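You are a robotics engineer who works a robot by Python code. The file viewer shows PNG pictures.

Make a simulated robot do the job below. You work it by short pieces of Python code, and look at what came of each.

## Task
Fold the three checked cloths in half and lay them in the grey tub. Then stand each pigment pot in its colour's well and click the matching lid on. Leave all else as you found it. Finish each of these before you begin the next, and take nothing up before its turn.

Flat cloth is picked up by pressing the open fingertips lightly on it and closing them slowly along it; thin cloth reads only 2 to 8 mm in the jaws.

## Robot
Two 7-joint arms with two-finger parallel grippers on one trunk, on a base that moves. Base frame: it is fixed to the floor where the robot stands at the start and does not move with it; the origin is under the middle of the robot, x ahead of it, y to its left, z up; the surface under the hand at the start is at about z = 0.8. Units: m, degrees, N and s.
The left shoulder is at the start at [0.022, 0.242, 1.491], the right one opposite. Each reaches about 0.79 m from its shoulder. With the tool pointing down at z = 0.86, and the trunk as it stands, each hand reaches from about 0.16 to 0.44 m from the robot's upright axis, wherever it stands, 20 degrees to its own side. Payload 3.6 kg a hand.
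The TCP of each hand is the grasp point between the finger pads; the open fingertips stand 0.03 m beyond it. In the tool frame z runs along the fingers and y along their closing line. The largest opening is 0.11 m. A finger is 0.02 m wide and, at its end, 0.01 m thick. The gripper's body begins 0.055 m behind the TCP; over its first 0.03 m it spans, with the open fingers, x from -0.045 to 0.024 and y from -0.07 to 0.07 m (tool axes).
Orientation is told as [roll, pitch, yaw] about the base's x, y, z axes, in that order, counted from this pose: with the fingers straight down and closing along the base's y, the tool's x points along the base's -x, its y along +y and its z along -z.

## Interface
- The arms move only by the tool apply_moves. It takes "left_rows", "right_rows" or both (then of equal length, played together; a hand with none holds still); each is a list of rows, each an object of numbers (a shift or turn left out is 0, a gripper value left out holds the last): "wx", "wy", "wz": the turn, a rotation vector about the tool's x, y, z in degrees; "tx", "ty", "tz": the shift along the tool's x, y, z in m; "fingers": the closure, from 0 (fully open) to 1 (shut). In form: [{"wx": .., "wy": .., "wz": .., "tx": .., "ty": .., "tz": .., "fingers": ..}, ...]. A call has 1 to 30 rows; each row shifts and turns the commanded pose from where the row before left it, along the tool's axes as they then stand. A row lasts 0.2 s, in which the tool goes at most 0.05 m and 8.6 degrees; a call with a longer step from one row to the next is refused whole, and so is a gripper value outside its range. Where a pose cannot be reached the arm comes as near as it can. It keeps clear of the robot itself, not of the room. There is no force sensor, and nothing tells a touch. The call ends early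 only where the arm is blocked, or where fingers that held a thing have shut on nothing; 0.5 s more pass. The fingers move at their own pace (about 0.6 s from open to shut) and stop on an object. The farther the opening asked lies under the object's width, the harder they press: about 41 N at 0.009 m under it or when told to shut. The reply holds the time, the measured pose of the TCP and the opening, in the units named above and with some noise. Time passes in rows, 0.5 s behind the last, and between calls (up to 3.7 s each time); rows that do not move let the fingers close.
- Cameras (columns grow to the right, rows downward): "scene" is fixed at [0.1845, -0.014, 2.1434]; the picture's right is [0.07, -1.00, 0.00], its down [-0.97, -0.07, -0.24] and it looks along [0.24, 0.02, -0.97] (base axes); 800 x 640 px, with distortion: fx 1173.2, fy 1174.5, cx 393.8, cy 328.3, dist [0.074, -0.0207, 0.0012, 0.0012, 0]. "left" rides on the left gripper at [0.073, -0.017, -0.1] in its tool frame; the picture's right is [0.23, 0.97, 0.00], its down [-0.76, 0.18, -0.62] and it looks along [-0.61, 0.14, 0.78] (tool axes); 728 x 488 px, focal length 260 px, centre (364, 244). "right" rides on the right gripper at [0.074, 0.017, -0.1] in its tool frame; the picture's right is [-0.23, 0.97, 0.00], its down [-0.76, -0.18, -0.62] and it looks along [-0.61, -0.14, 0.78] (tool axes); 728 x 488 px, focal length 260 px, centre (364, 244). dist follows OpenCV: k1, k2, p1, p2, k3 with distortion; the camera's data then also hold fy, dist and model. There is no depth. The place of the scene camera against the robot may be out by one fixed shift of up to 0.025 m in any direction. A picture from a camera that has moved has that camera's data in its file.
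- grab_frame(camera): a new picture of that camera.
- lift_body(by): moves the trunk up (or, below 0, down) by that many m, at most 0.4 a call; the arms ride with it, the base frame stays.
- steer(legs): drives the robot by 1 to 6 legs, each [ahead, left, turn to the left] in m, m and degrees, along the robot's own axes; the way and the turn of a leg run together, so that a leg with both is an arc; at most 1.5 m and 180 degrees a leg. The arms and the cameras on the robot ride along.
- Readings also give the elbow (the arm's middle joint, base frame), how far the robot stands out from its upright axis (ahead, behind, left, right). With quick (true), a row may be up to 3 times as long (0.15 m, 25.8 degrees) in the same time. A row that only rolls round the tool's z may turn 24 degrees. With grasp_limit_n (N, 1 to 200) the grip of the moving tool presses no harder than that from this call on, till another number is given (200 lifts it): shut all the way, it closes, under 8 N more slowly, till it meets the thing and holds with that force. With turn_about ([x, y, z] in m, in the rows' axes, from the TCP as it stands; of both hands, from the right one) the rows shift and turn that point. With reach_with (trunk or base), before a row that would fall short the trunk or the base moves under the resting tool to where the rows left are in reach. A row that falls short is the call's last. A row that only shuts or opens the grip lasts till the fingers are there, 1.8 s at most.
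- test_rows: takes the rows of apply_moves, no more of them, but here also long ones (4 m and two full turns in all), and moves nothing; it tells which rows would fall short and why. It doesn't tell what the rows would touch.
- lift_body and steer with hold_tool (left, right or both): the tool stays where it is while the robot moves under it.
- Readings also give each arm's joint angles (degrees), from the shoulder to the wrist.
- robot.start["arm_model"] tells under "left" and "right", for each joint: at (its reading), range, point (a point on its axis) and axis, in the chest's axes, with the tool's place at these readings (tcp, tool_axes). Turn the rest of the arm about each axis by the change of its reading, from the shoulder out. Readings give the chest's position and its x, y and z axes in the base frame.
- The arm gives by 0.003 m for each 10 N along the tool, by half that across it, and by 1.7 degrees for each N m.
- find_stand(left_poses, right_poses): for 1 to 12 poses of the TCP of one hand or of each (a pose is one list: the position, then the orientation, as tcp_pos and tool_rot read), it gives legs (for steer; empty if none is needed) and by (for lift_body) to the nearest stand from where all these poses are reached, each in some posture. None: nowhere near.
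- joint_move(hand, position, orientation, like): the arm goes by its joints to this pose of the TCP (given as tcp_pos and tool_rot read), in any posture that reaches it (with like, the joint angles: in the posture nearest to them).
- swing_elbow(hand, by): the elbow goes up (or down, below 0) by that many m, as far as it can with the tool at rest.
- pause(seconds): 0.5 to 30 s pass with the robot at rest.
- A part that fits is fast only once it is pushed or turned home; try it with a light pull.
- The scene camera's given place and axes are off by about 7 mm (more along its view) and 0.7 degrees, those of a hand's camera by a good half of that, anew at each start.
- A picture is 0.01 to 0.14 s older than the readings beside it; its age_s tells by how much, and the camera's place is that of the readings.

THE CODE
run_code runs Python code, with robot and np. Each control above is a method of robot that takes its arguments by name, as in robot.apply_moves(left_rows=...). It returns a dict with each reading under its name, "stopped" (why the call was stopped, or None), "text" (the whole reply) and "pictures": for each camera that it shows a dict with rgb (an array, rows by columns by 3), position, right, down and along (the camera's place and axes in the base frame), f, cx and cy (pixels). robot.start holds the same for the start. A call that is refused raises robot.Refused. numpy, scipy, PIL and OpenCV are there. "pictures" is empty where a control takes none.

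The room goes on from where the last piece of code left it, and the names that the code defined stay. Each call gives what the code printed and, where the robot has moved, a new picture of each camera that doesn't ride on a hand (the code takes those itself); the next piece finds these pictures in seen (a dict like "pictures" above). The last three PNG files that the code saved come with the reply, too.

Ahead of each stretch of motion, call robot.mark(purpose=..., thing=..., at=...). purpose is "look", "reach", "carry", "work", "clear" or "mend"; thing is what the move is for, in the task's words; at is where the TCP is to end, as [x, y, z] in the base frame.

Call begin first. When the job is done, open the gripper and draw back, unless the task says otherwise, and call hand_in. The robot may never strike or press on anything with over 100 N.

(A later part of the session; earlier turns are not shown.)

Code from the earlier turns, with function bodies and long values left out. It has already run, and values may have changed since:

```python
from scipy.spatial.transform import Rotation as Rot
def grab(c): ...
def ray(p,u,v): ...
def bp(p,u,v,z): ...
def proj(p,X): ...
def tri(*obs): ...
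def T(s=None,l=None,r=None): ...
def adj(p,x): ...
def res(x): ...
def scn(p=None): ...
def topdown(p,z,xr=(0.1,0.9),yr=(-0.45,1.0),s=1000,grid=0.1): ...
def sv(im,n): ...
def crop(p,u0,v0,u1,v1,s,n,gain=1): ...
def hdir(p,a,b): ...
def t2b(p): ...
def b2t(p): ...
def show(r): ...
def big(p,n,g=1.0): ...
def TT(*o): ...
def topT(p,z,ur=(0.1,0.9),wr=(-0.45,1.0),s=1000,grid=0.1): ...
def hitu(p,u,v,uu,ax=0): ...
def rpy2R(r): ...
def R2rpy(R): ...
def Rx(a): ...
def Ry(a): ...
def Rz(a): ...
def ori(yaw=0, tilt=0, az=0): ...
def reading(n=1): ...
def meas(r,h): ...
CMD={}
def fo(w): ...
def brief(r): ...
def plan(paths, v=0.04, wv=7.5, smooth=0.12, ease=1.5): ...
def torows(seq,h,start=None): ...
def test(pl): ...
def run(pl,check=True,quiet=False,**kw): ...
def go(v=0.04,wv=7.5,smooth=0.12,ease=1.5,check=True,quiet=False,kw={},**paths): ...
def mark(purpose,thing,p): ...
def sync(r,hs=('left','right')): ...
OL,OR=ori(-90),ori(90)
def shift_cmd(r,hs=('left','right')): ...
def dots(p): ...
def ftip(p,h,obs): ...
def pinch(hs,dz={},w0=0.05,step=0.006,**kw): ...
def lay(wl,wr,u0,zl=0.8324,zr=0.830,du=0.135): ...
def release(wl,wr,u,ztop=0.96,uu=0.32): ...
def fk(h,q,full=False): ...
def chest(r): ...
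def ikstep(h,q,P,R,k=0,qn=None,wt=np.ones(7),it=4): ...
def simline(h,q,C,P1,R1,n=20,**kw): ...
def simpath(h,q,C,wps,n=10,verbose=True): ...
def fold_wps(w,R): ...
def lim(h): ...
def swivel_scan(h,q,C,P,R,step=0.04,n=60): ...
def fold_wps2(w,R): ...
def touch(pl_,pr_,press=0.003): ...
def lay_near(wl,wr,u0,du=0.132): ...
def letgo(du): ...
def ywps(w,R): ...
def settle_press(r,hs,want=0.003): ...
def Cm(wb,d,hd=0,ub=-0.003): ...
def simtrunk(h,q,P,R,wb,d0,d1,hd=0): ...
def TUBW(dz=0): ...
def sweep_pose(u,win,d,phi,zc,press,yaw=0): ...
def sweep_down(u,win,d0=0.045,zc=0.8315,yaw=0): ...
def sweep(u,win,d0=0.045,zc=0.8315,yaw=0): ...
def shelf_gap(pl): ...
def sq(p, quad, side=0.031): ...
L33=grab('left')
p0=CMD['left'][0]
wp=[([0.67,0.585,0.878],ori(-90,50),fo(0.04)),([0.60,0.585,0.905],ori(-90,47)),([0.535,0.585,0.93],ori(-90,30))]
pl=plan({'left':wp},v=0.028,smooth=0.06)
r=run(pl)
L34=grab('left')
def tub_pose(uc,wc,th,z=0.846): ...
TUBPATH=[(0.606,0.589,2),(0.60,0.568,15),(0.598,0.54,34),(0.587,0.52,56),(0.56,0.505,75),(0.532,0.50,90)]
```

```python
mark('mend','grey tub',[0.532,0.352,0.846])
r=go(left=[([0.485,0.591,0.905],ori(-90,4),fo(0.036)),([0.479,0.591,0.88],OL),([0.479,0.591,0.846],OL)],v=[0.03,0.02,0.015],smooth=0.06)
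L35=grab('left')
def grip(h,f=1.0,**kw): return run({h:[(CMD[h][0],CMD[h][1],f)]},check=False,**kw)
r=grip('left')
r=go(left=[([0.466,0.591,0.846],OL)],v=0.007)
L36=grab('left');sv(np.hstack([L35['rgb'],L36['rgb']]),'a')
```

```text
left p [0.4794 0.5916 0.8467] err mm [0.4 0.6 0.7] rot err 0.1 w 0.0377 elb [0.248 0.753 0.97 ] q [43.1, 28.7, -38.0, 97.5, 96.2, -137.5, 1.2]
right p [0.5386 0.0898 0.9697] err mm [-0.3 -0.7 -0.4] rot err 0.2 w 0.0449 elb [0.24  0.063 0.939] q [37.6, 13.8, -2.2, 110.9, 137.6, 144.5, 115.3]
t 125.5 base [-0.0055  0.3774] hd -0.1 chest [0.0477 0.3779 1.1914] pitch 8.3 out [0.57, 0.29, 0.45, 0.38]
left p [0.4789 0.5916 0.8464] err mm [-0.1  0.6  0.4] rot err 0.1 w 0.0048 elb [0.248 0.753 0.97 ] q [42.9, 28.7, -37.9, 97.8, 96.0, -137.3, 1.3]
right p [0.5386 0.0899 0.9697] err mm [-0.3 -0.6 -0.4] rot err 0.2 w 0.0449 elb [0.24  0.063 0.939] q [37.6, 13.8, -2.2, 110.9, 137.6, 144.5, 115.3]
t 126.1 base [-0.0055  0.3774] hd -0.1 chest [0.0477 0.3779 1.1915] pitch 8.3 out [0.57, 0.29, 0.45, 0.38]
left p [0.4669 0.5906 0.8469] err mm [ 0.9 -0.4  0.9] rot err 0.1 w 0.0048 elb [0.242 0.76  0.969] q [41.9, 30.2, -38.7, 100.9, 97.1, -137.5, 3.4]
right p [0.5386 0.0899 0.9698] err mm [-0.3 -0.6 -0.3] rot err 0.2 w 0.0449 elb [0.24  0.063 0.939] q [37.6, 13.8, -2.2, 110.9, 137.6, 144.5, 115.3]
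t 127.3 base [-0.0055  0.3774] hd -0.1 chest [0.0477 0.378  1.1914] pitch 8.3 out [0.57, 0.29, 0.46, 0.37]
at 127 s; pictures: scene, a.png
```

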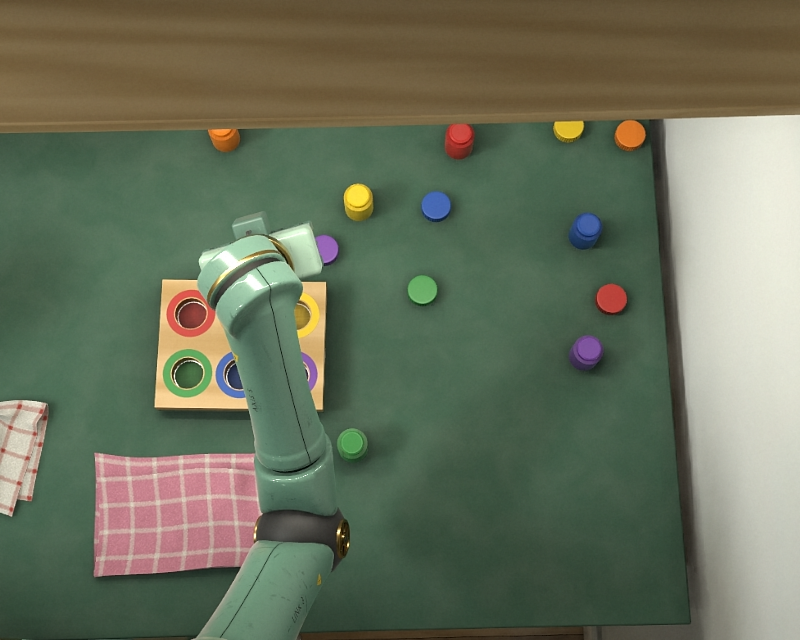

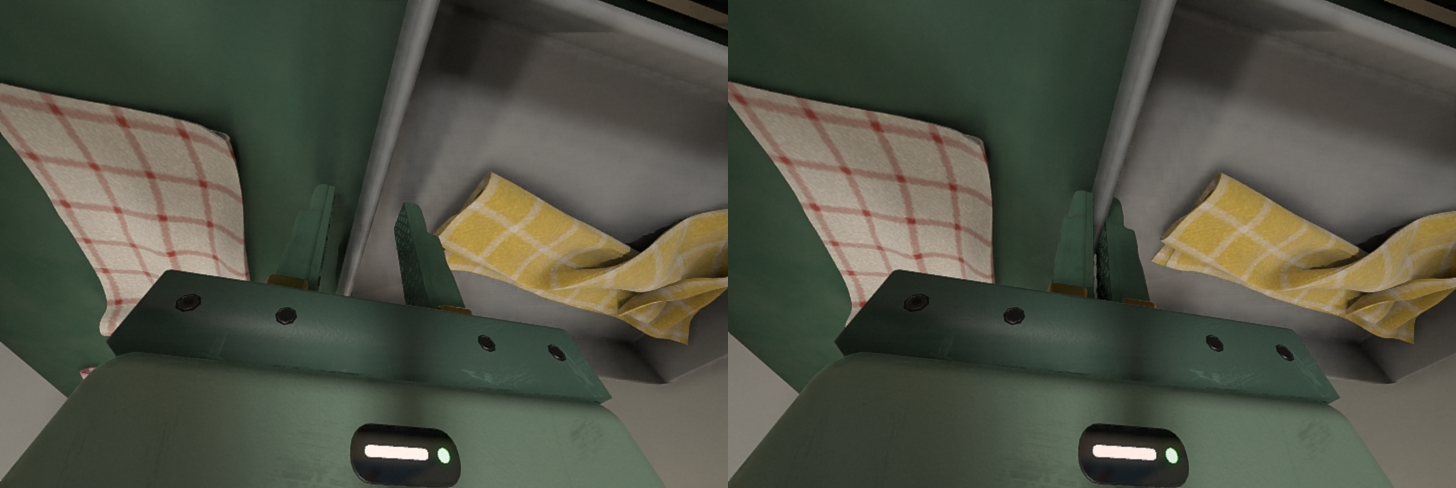

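```python
r=go(left=[tub_pose(*t) for t in TUBPATH[:3]],v=0.016,wv=4.5,smooth=0.05)
L37=grab('left')
err=np.linalg.norm(meas(r,'left')[0]-CMD['left'][0])
if err<0.004: r=go(left=[tub_pose(*t) for t in TUBPATH[3:]],v=0.018,wv=5.5,smooth=0.05)
L38=grab('left');sv(np.hstack([L37['rgb'],L38['rgb']]),'a')
```

```text
left p [0.4753 0.4572 0.8466] err mm [-0.  -0.1  0.6] rot err 0.1 w 0.0048 elb [0.287 0.668 0.971] q [49.9, 13.1, -50.2, 90.6, 92.5, -137.3, 48.0]
right p [0.5387 0.0896 0.9697] err mm [-0.2 -0.8 -0.4] rot err 0.2 w 0.0449 elb [0.239 0.063 0.939] q [37.6, 13.8, -2.1, 110.9, 137.6, 144.4, 115.3]
t 129.7 base [-0.0055  0.3774] hd -0.1 chest [0.0476 0.3775 1.1918] pitch 8.2 out [0.57, 0.29, 0.36, 0.37]
left p [0.532  0.3516 0.846 ] err mm [-0.  -0.4  0. ] rot err 0.1 w 0.0048 elb [0.32  0.549 1.018] q [60.6, -8.8, -49.7, 56.1, 75.6, -122.1, 88.2]
right p [0.5387 0.0896 0.9696] err mm [-0.2 -0.8 -0.5] rot err 0.2 w 0.0449 elb [0.239 0.063 0.939] q [37.6, 13.8, -2.1, 110.9, 137.6, 144.4, 115.3]
t 132.5 base [-0.0055  0.3774] hd -0.1 chest [0.0477 0.3776 1.1918] pitch 8.3 out [0.59, 0.29, 0.3, 0.37]
at 133 s; pictures: scene, a.png
```

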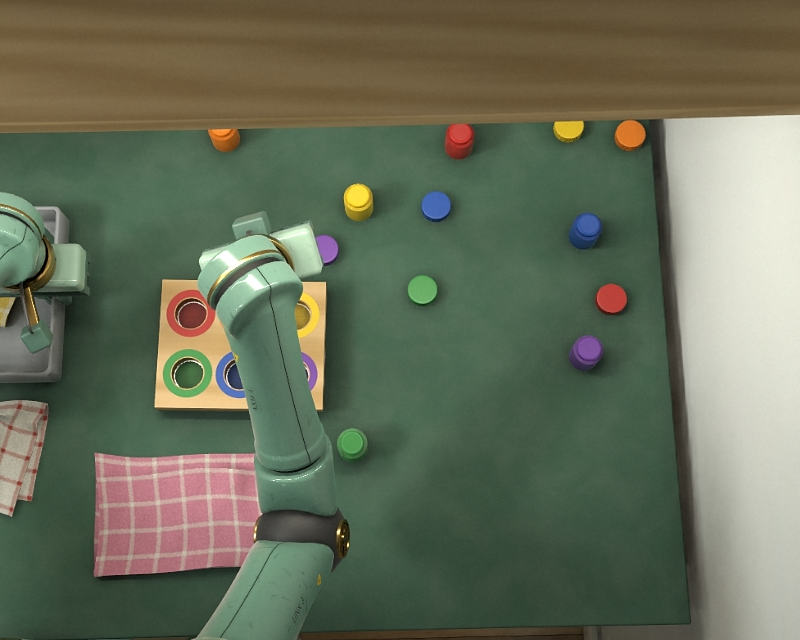

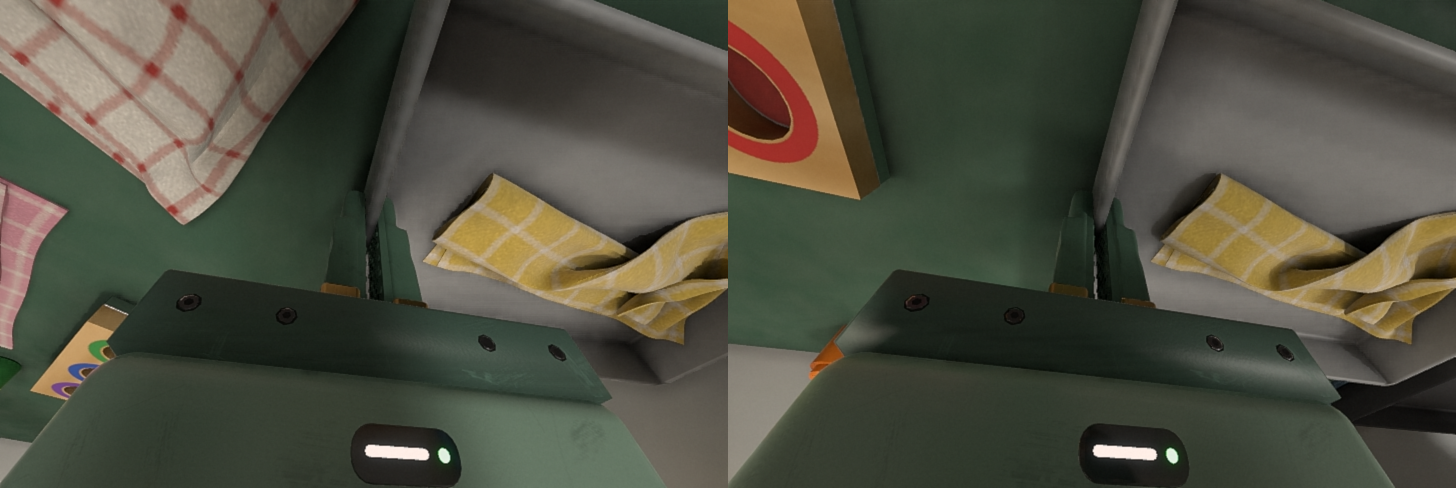

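```python
wl=[([0.532,0.352,0.848],ori(0),fo(0.03)),([0.528,0.352,0.895],ori(0)),([0.49,0.48,0.92],ori(-45)),([0.475,0.60,0.92],OL,fo(0.045))]
wr=[([0.539,0.09,0.97],CMD['right'][1]),([0.535,0.10,0.96],ori(25,22)),([0.52,0.26,0.93],ori(60,8)),([0.51,0.41,0.92],OR)]
simpath('left',r['left_joint angles'],chest(r),[w[:2] for w in wl]);simpath('right',r['right_joint angles'],chest(r),wr)
mark('mend','yellow checked cloth',[0.485,0.59,0.835])
r=grip('left',fo(0.03),quiet=True)
pl=plan({'left':wl[1:],'right':wr[1:]},v=0.035,smooth=0.05);print(test(pl))
r=run(pl)
L39,R39=grab('left'),grab('right');big(L39,'a',1.3);big(R39,'b',1.1)
sv(np.hstack([topT(L39,0.812,ur=(0.40,0.66),wr=(0.33,0.68),s=2500,grid=0.05),topT(R39,0.812,ur=(0.40,0.66),wr=(0.33,0.68),s=2500,grid=0.05)]),'c')
```

```text
left [0.532 0.352 0.848] q [  61.   -9.  -50.   56.   76. -122.   89.] elb [0.321 0.549 1.018] err 0.000
   left [0.528 0.352 0.895] q [  62.   -8.  -47.   63.   85. -135.   99.] elb [0.327 0.552 1.027] err 0.000
   left [0.49 0.48 0.92] q [  57.   15.  -46.   94.  115. -157.   75.] elb [0.311 0.68  1.002] err 0.000
   left [0.475 0.6   0.92 ] q [  47.   28.  -32.  104.  131. -173.   33.] elb [0.264 0.754 0.985] err 0.000
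   right [0.539 0.09  0.97 ] q [ 38.  14.  -2. 111. 138. 144. 115.] elb [0.241 0.062 0.94 ] err 0.000
   right [0.535 0.1   0.96 ] q [ 40.  19.  -9. 107. 140. 150. 108.] elb [0.248 0.04  0.953] err 0.000
   right [0.52 0.26 0.93] q [ 53.  12. -37.  94. 146. 157.  95.] elb [0.3   0.09  0.986] err 0.000
   right [0.51 0.41 0.92] q [ 61. -10. -45.  69. 153. 147.  81.] elb [0.322 0.208 1.023] err 0.000
every row is in reach
left p [0.4751 0.6002 0.9206] err mm [0.1 0.2 0.6] rot err 0.3 w 0.0452 elb [0.274 0.793 1.03 ] q [56.0, 37.8, -46.9, 104.3, 114.9, -140.2, 13.3]
right p [0.5096 0.4092 0.9199] err mm [-0.4 -0.8 -0.1] rot err 0.1 w 0.0449 elb [0.32  0.208 1.021] q [60.9, -9.8, -44.6, 69.4, 151.3, 148.5, 79.3]
t 137.1 base [-0.0055  0.3774] hd -0.1 chest [0.0477 0.3778 1.1916] pitch 8.3 out [0.57, 0.29, 0.49, 0.3]
at 137 s; pictures: scene, a.png, b.png, c.png
```

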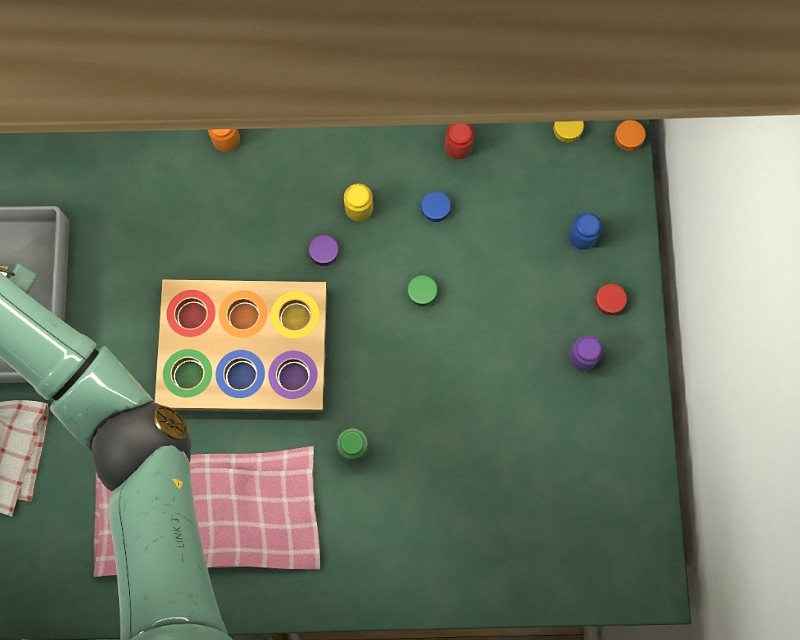

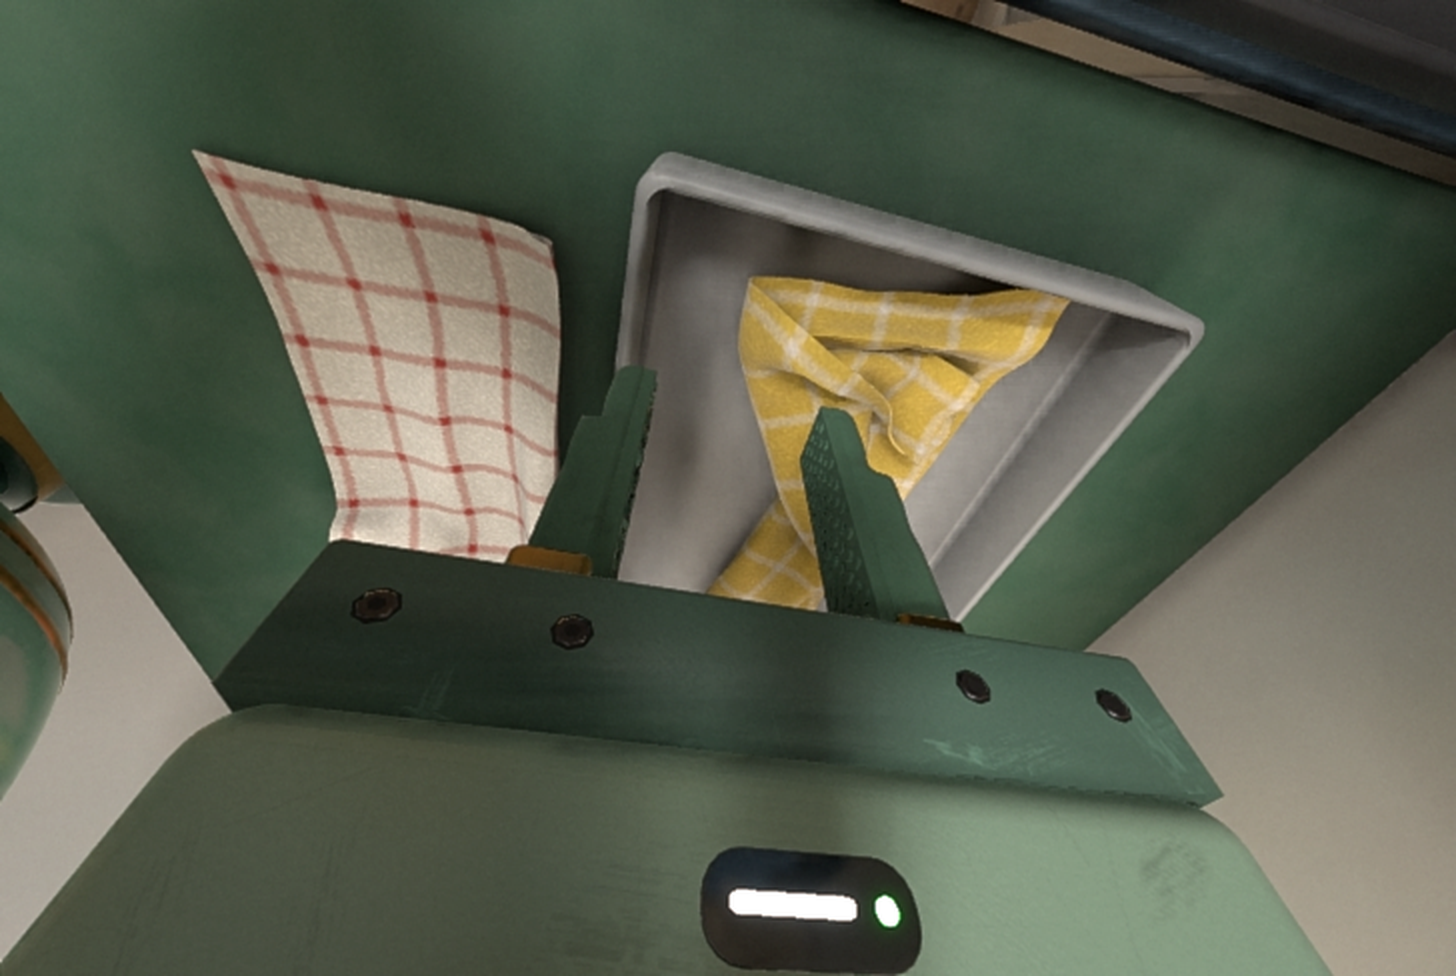

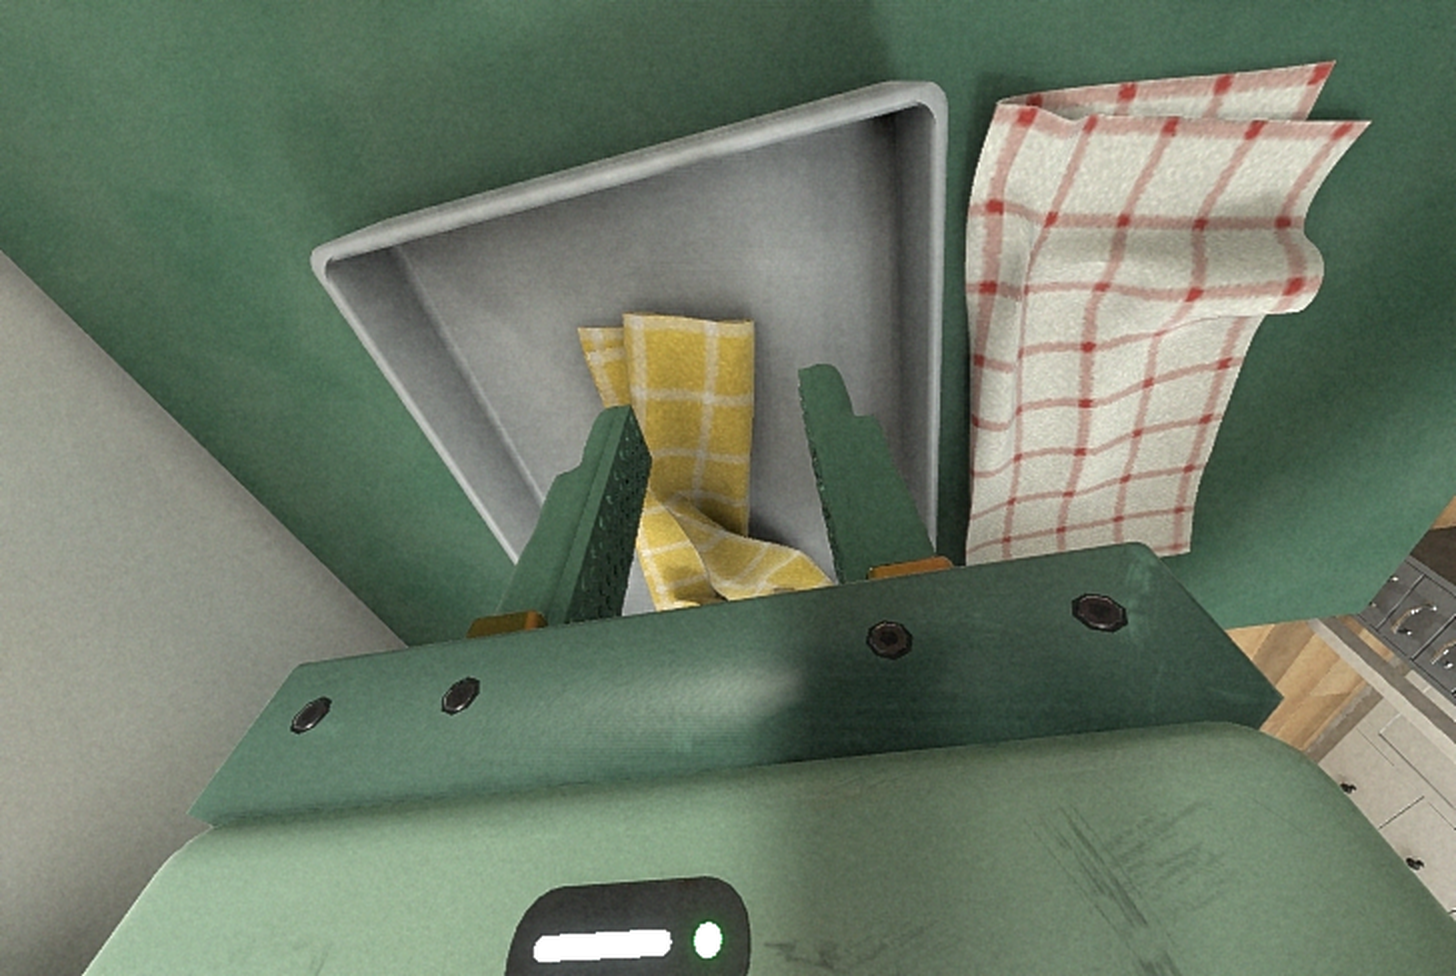

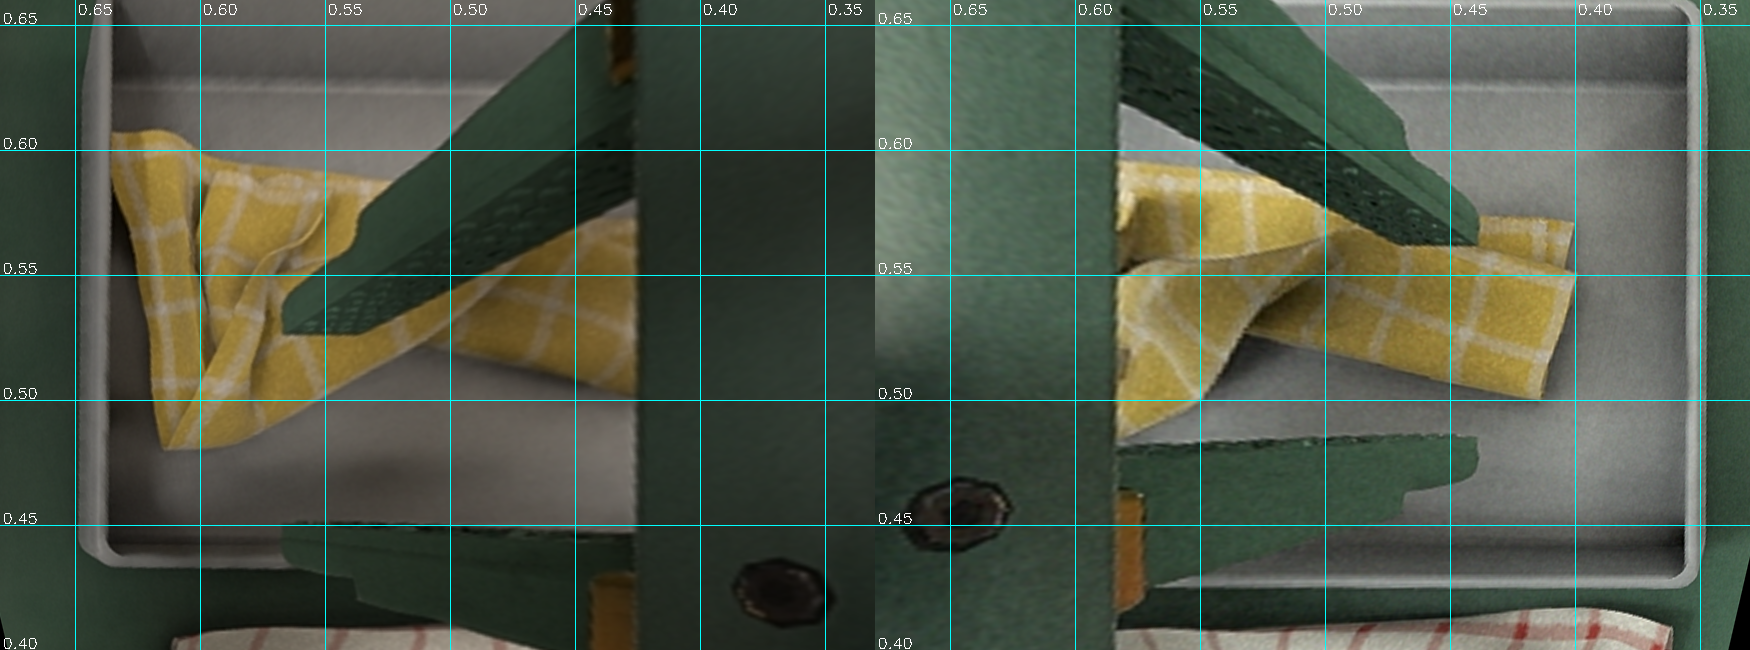

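```python
def sw_pose(Rb,st,e,d,phi,zc,ref='moving'):
    e=np.array([e[0],e[1],0.]);e/=np.linalg.norm(e);a=np.cross([0,0,1],e);s=np.sin(np.radians(phi))
    z=zc+(1 if ref=='moving' else -1)*(d/2+0.004)*s-0.03*(1-np.cos(np.radians(phi)))
    return (np.array([st[0],st[1],z])+e*(d/2+0.03*s),Rot.from_rotvec(a*np.radians(phi)).as_matrix()@Rb,fo(d))
def sw_down(G,above=0.014,press=0.003):
    P={h:sw_pose(g['R'],g['st'],g['e'],g['d0'],g['phi'][0],g['zc']-press,g.get('ref','moving')) for h,g in G.items()}
    r=go(v=[0.03,0.007],smooth=0.05,**{h:[(p+[0,0,above+press],R,f),(p,R,f)] for h,(p,R,f) in P.items()})
    r,dz=settle_press(r,list(G),press)
    for h,g in G.items(): g['zc']+=meas(r,h)[0][2]-(P[h][0][2]+press)
    print({h:round(g['zc'],4) for h,g in G.items()});return r
def sw_close(G,press=0.003):
    n=int(np.ceil((max(g['d0'] for g in G.values())-0.013)/0.0042));pl={}
    for h,g in G.items():
        ds=list(np.linspace(g['d0'],0.013,n+1)[1:])+[0.008,0.004,0.004];seq=[]
        for d in ds:
            p,R,f=sw_pose(g['R'],g['st'],g['e'],d,np.interp(d,[0.005,g['d0']],g['phi'][::-1]),g['zc']-press,g.get('ref','moving'));seq.append((p,R,f if d>0.012 else 1.0))
        pl[h]=seq
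    return run(pl)
e=Rz(15)@[-1,0,0]
G={'left':dict(R=ori(-75),st=(0.514,0.582),e=e[:2],d0=0.042,phi=(3,7),zc=0.8345),
   'right':dict(R=ori(80),st=(0.530,0.432),e=(Rz(-10)@[1,0,0])[:2],d0=0.038,phi=(1.5,2),zc=0.837,ref='fixed')}
P={h:sw_pose(g['R'],g['st'],g['e'],g['d0'],g['phi'][0],g['zc'],g.get('ref','moving')) for h,g in G.items()}
print({h:P[h][0] for h in P})
pl=plan({h:[(p+[0,0,0.03],R,f)] for h,(p,R,f) in P.items()},v=0.03);print(test(pl))
r=run(pl)
L40,R40=grab('left'),grab('right');crop(L40,200,60,560,330,4,'a',1.3);crop(R40,200,60,560,330,4,'b',1.1)
sv(np.hstack([topT(L40,0.812,ur=(0.44,0.62),wr=(0.50,0.66),s=4000,grid=0.02),topT(R40,0.815,ur=(0.44,0.62),wr=(0.36,0.52),s=4000,grid=0.02)]),'c')
```

```text
{'left': array([0.4922, 0.5762, 0.8358]), 'right': array([0.5495, 0.4286, 0.8364])}
every row is in reach
left p [0.4923 0.5765 0.8662] err mm [0.1 0.3 0.4] rot err 0.3 w 0.0422 elb [0.268 0.758 0.992] q [49.3, 30.2, -45.0, 98.0, 96.2, -132.7, 18.2]
right p [0.549  0.4276 0.8665] err mm [-0.5 -1.   0.1] rot err 0.4 w 0.0381 elb [0.314 0.264 1.045] q [62.9, -21.7, -29.0, 41.4, 151.0, 122.4, 93.0]
t 138.4 base [-0.0056  0.3774] hd -0.1 chest [0.0475 0.3781 1.1918] pitch 8.2 out [0.62, 0.29, 0.46, 0.31]
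at 138 s; pictures: scene, a.png, b.png, c.png
```

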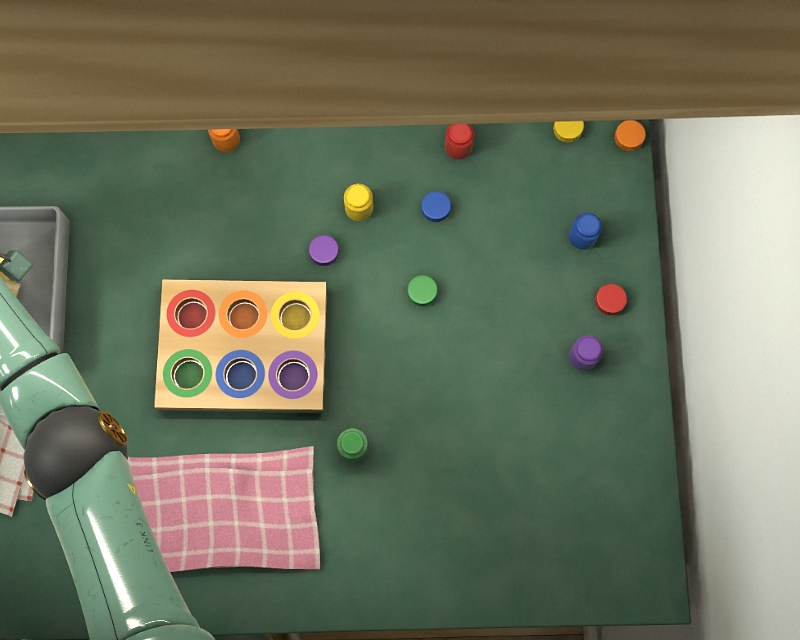

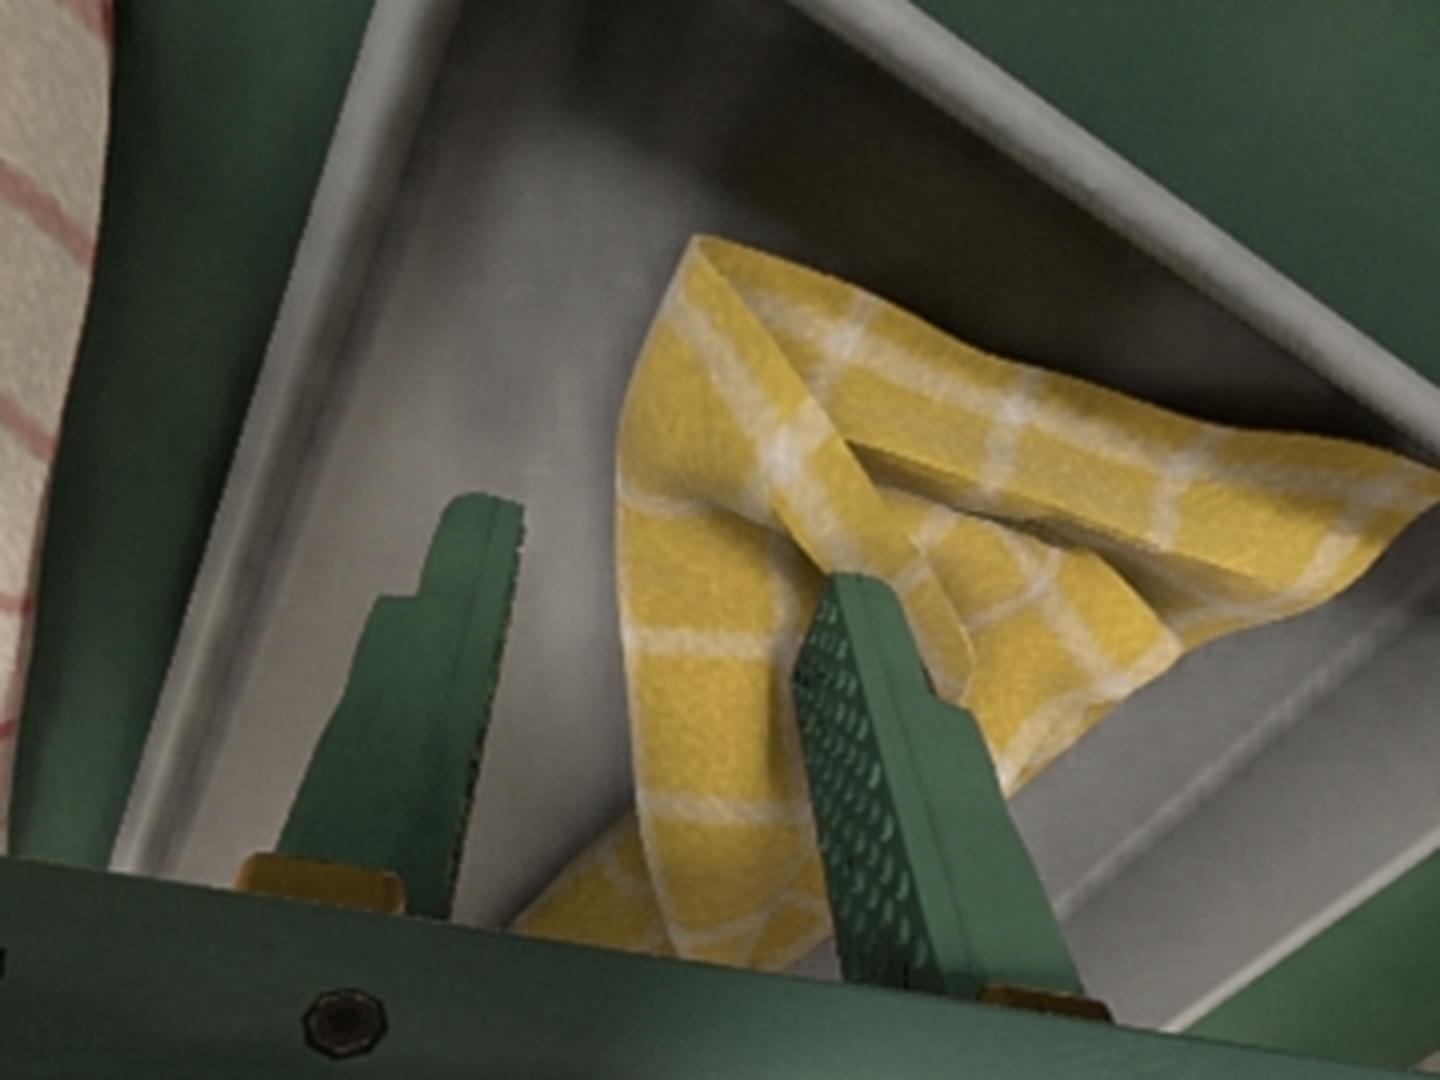

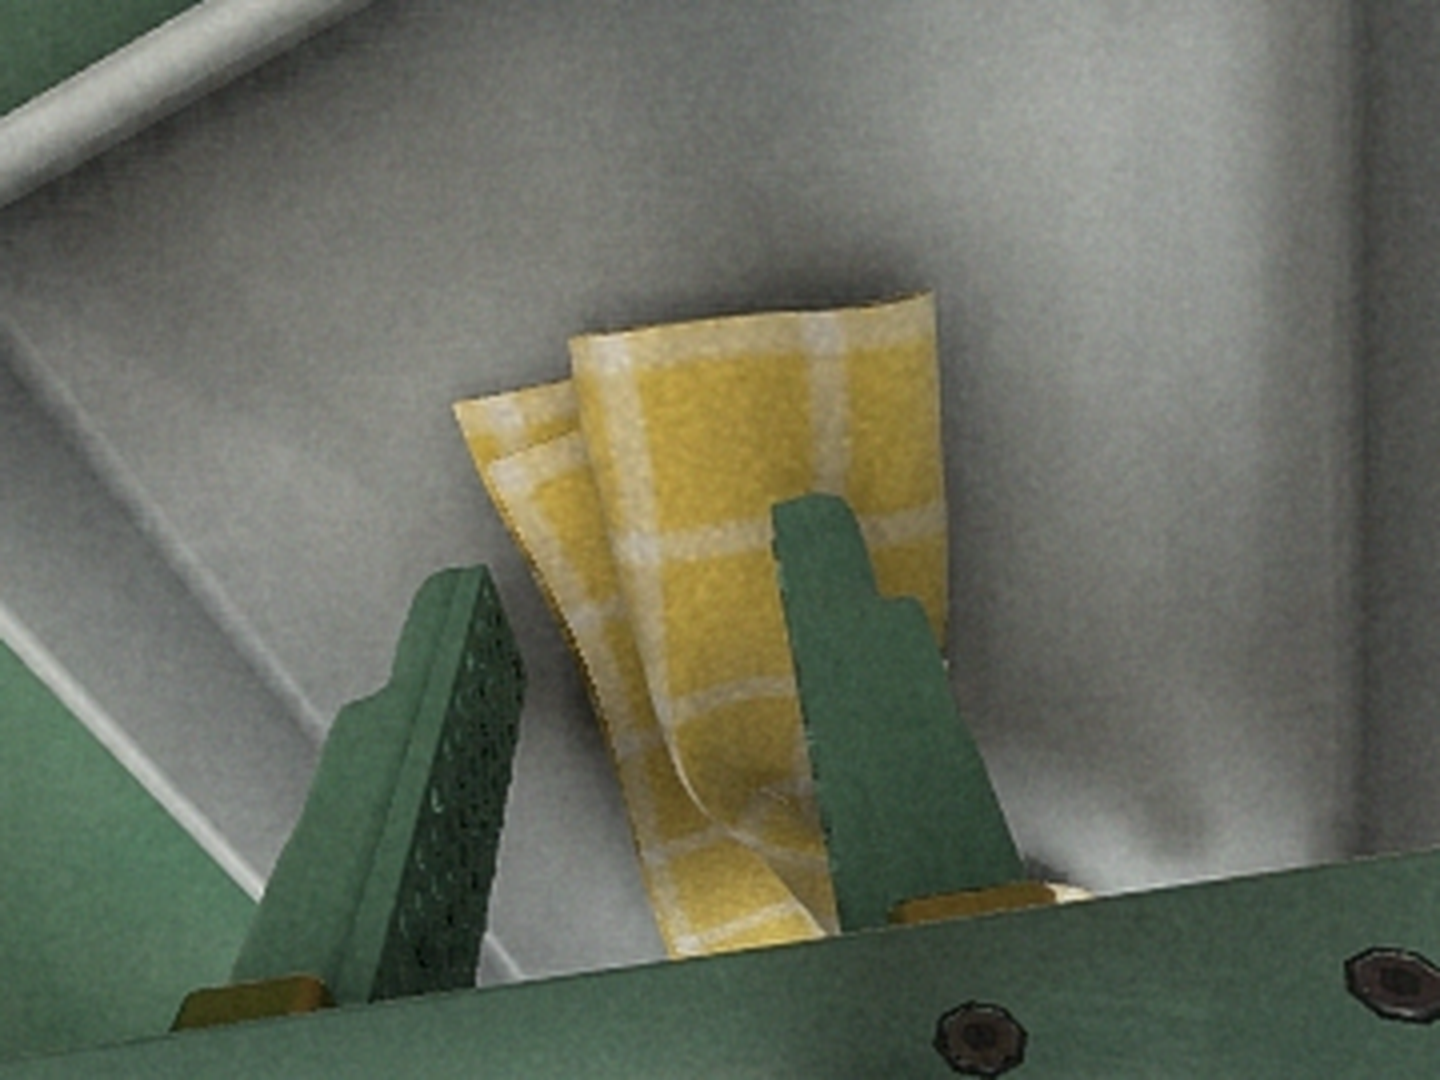

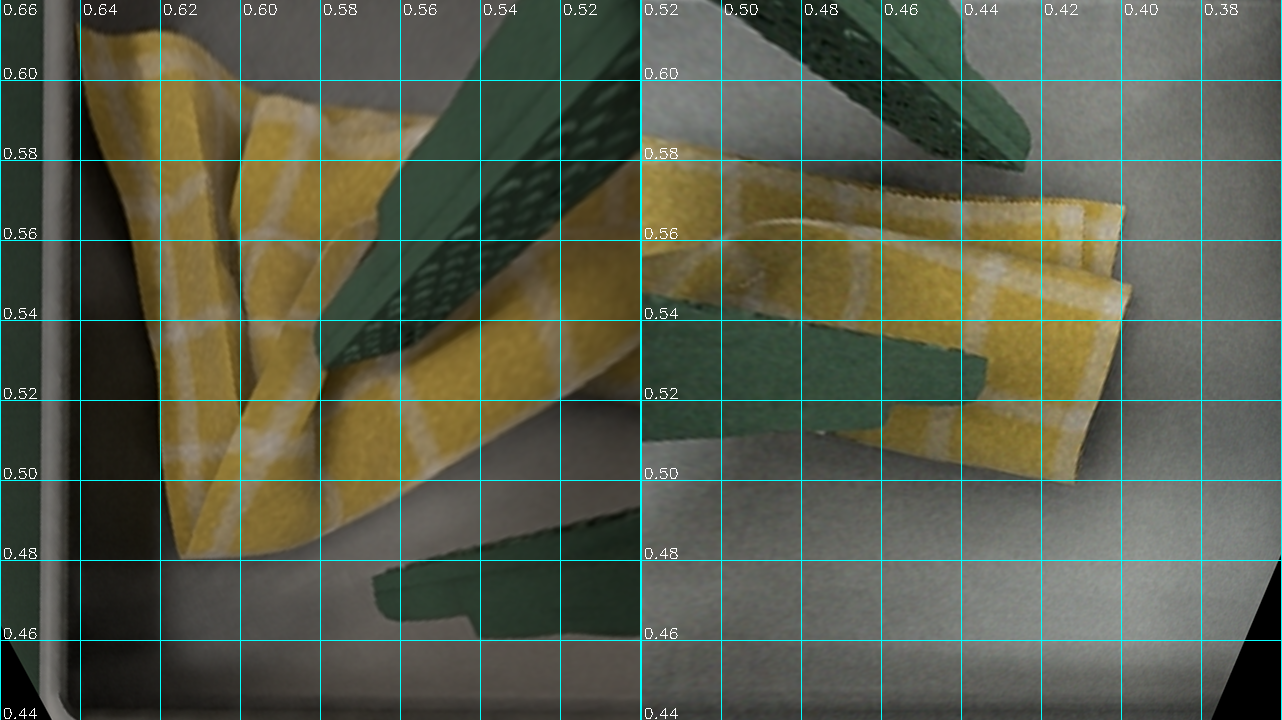

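```python
G['left'].update(st=(0.515,0.572),d0=0.038);G['right'].update(st=(0.528,0.431),d0=0.034)
r=sw_down(G)
L41,R41=grab('left'),grab('right');crop(L41,200,60,560,330,4,'a',1.3);crop(R41,200,60,560,330,4,'b',1.1)
```

```text
left p [0.496  0.5668 0.8376] err mm [0.8 0.2 4.9] rot err 0.2 w 0.0381 elb [0.264 0.743 0.979] q [47.1, 27.2, -45.3, 93.9, 88.6, -127.9, 13.2]
right p [0.5449 0.4276 0.8354] err mm [-0.7 -0.3  2. ] rot err 0.4 w 0.0340 elb [0.306 0.269 1.039] q [60.9, -23.1, -25.9, 37.3, 150.7, 115.0, 95.3]
t 139.7 base [-0.0055  0.3774] hd -0.1 chest [0.0465 0.3779 1.1922] pitch 8.2 out [0.61, 0.29, 0.44, 0.31]
{'left': np.float64(0.8364), 'right': np.float64(0.836)}
at 140 s; pictures: scene, a.png, b.png
```

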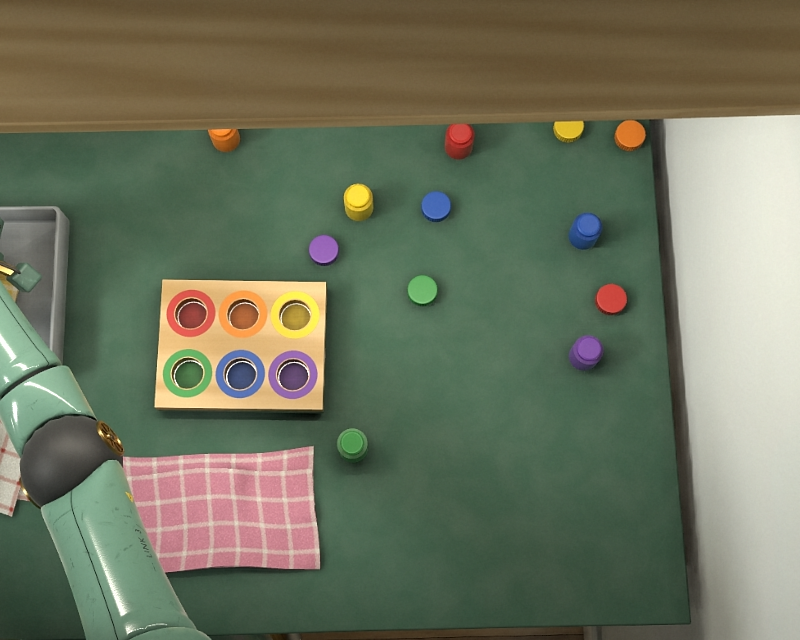

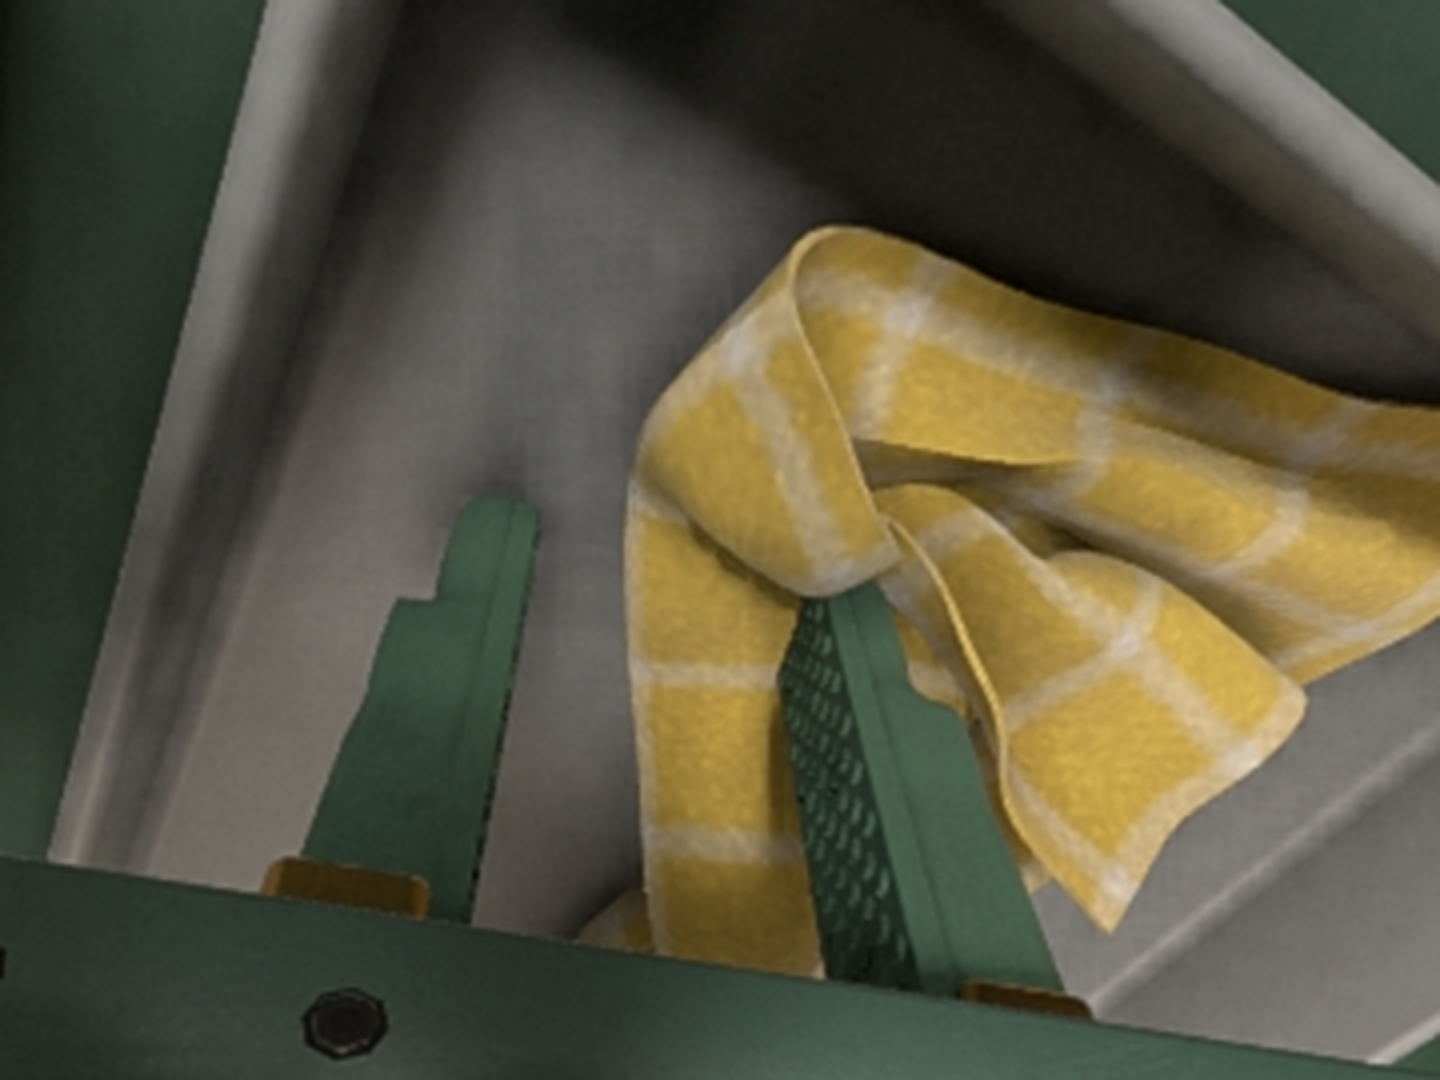

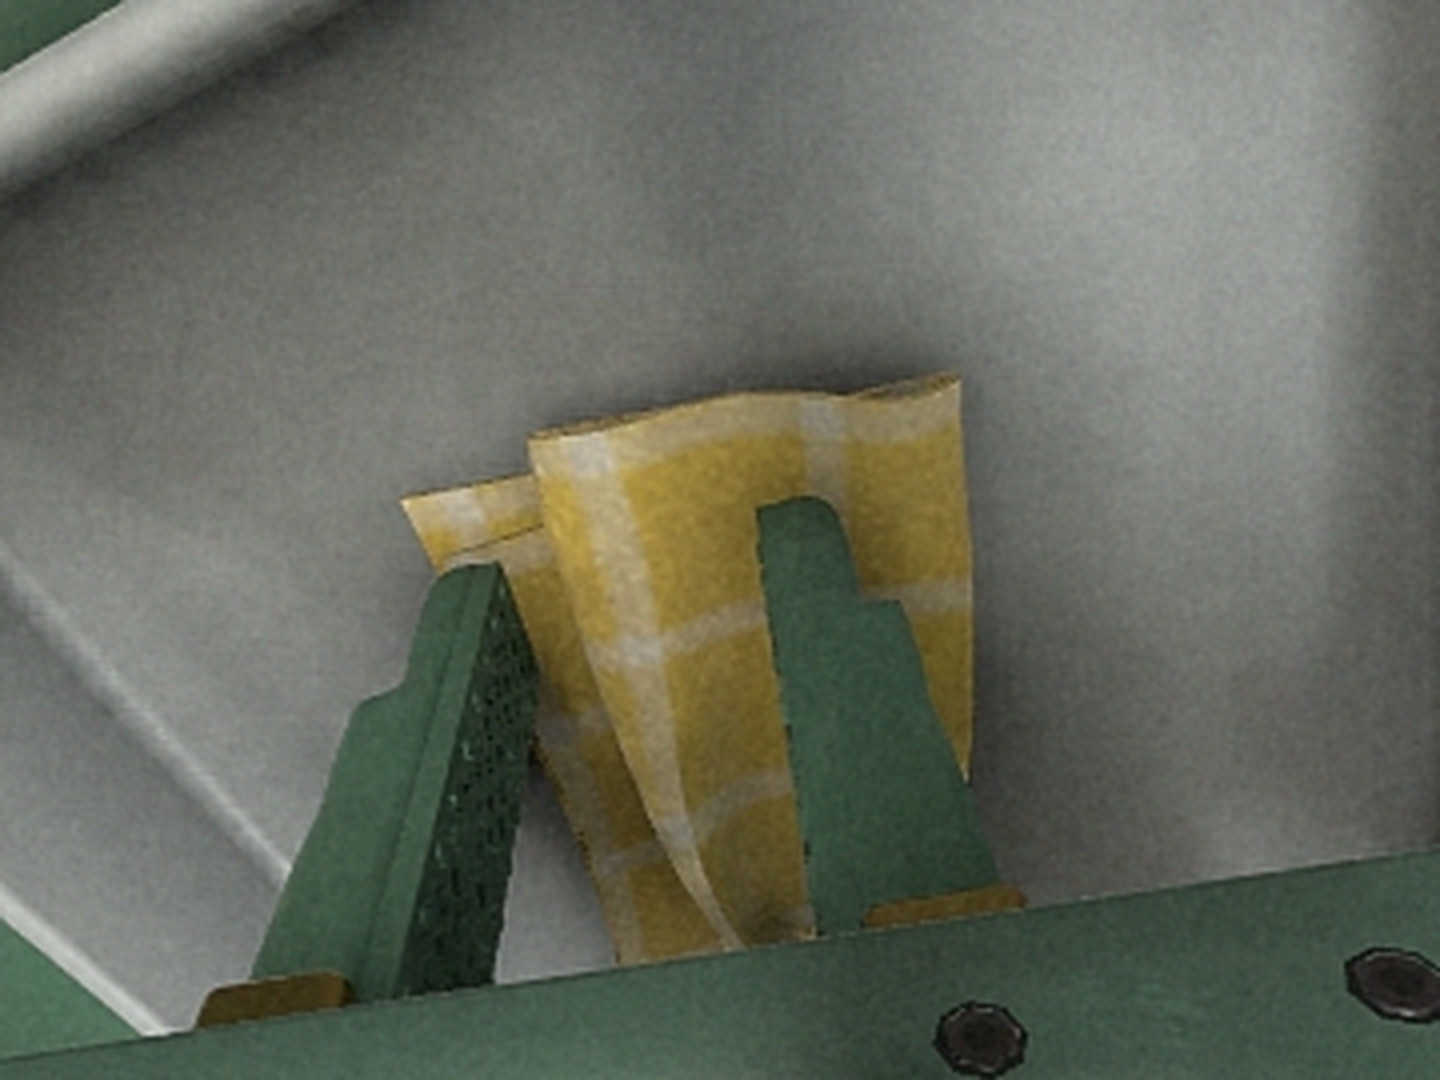

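```python
G['right'].update(phi=(1.5,1.5))
r=sw_close(G,press=0.0025)
L42,R42=grab('left'),grab('right')
pL,pR=CMD['left'][0],CMD['right'][0];print(pL,pR)
r=go(left=[([0.505,pL[1]+0.002,0.885],ori(-85))],right=[([0.515,pR[1]-0.003,0.885],ori(86))],v=0.018)
L43,R43=grab('left'),grab('right');sv(np.hstack([L42['rgb'],R42['rgb']]),'a');big(L43,'b',1.3);big(R43,'c',1.1)
```

```text
left p [0.5093 0.5704 0.8379] err mm [-0.3 -0.1  3.5] rot err 0.3 w 0.0020 elb [0.263 0.743 0.978] q [46.8, 27.0, -44.7, 93.7, 82.9, -124.1, 9.6]
right p [0.5307 0.4301 0.8364] err mm [-0.  -0.4  3.1] rot err 0.4 w 0.0085 elb [0.298 0.264 1.021] q [57.1, -21.8, -28.8, 44.9, 148.6, 120.7, 94.0]
t 141.8 base [-0.0055  0.3774] hd -0.1 chest [0.0468 0.3778 1.1919] pitch 8.2 out [0.6, 0.29, 0.44, 0.31]
[0.5095 0.5705 0.8344] [0.5307 0.4305 0.8333]
left p [0.5056 0.5722 0.8852] err mm [ 0.6 -0.3  0.2] rot err 0.3 w 0.0020 elb [0.286 0.749 1.006] q [54.1, 28.5, -45.6, 93.7, 103.1, -137.2, 10.5]
right p [0.5149 0.4267 0.8851] err mm [-0.1 -0.8  0.1] rot err 0.2 w 0.0068 elb [0.305 0.237 1.013] q [57.5, -15.6, -39.5, 61.2, 148.7, 138.2, 85.6]
t 143.6 base [-0.0055  0.3774] hd -0.1 chest [0.048  0.3781 1.1915] pitch 8.3 out [0.58, 0.29, 0.45, 0.31]
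at 144 s; pictures: scene, a.png, b.png, c.png
```

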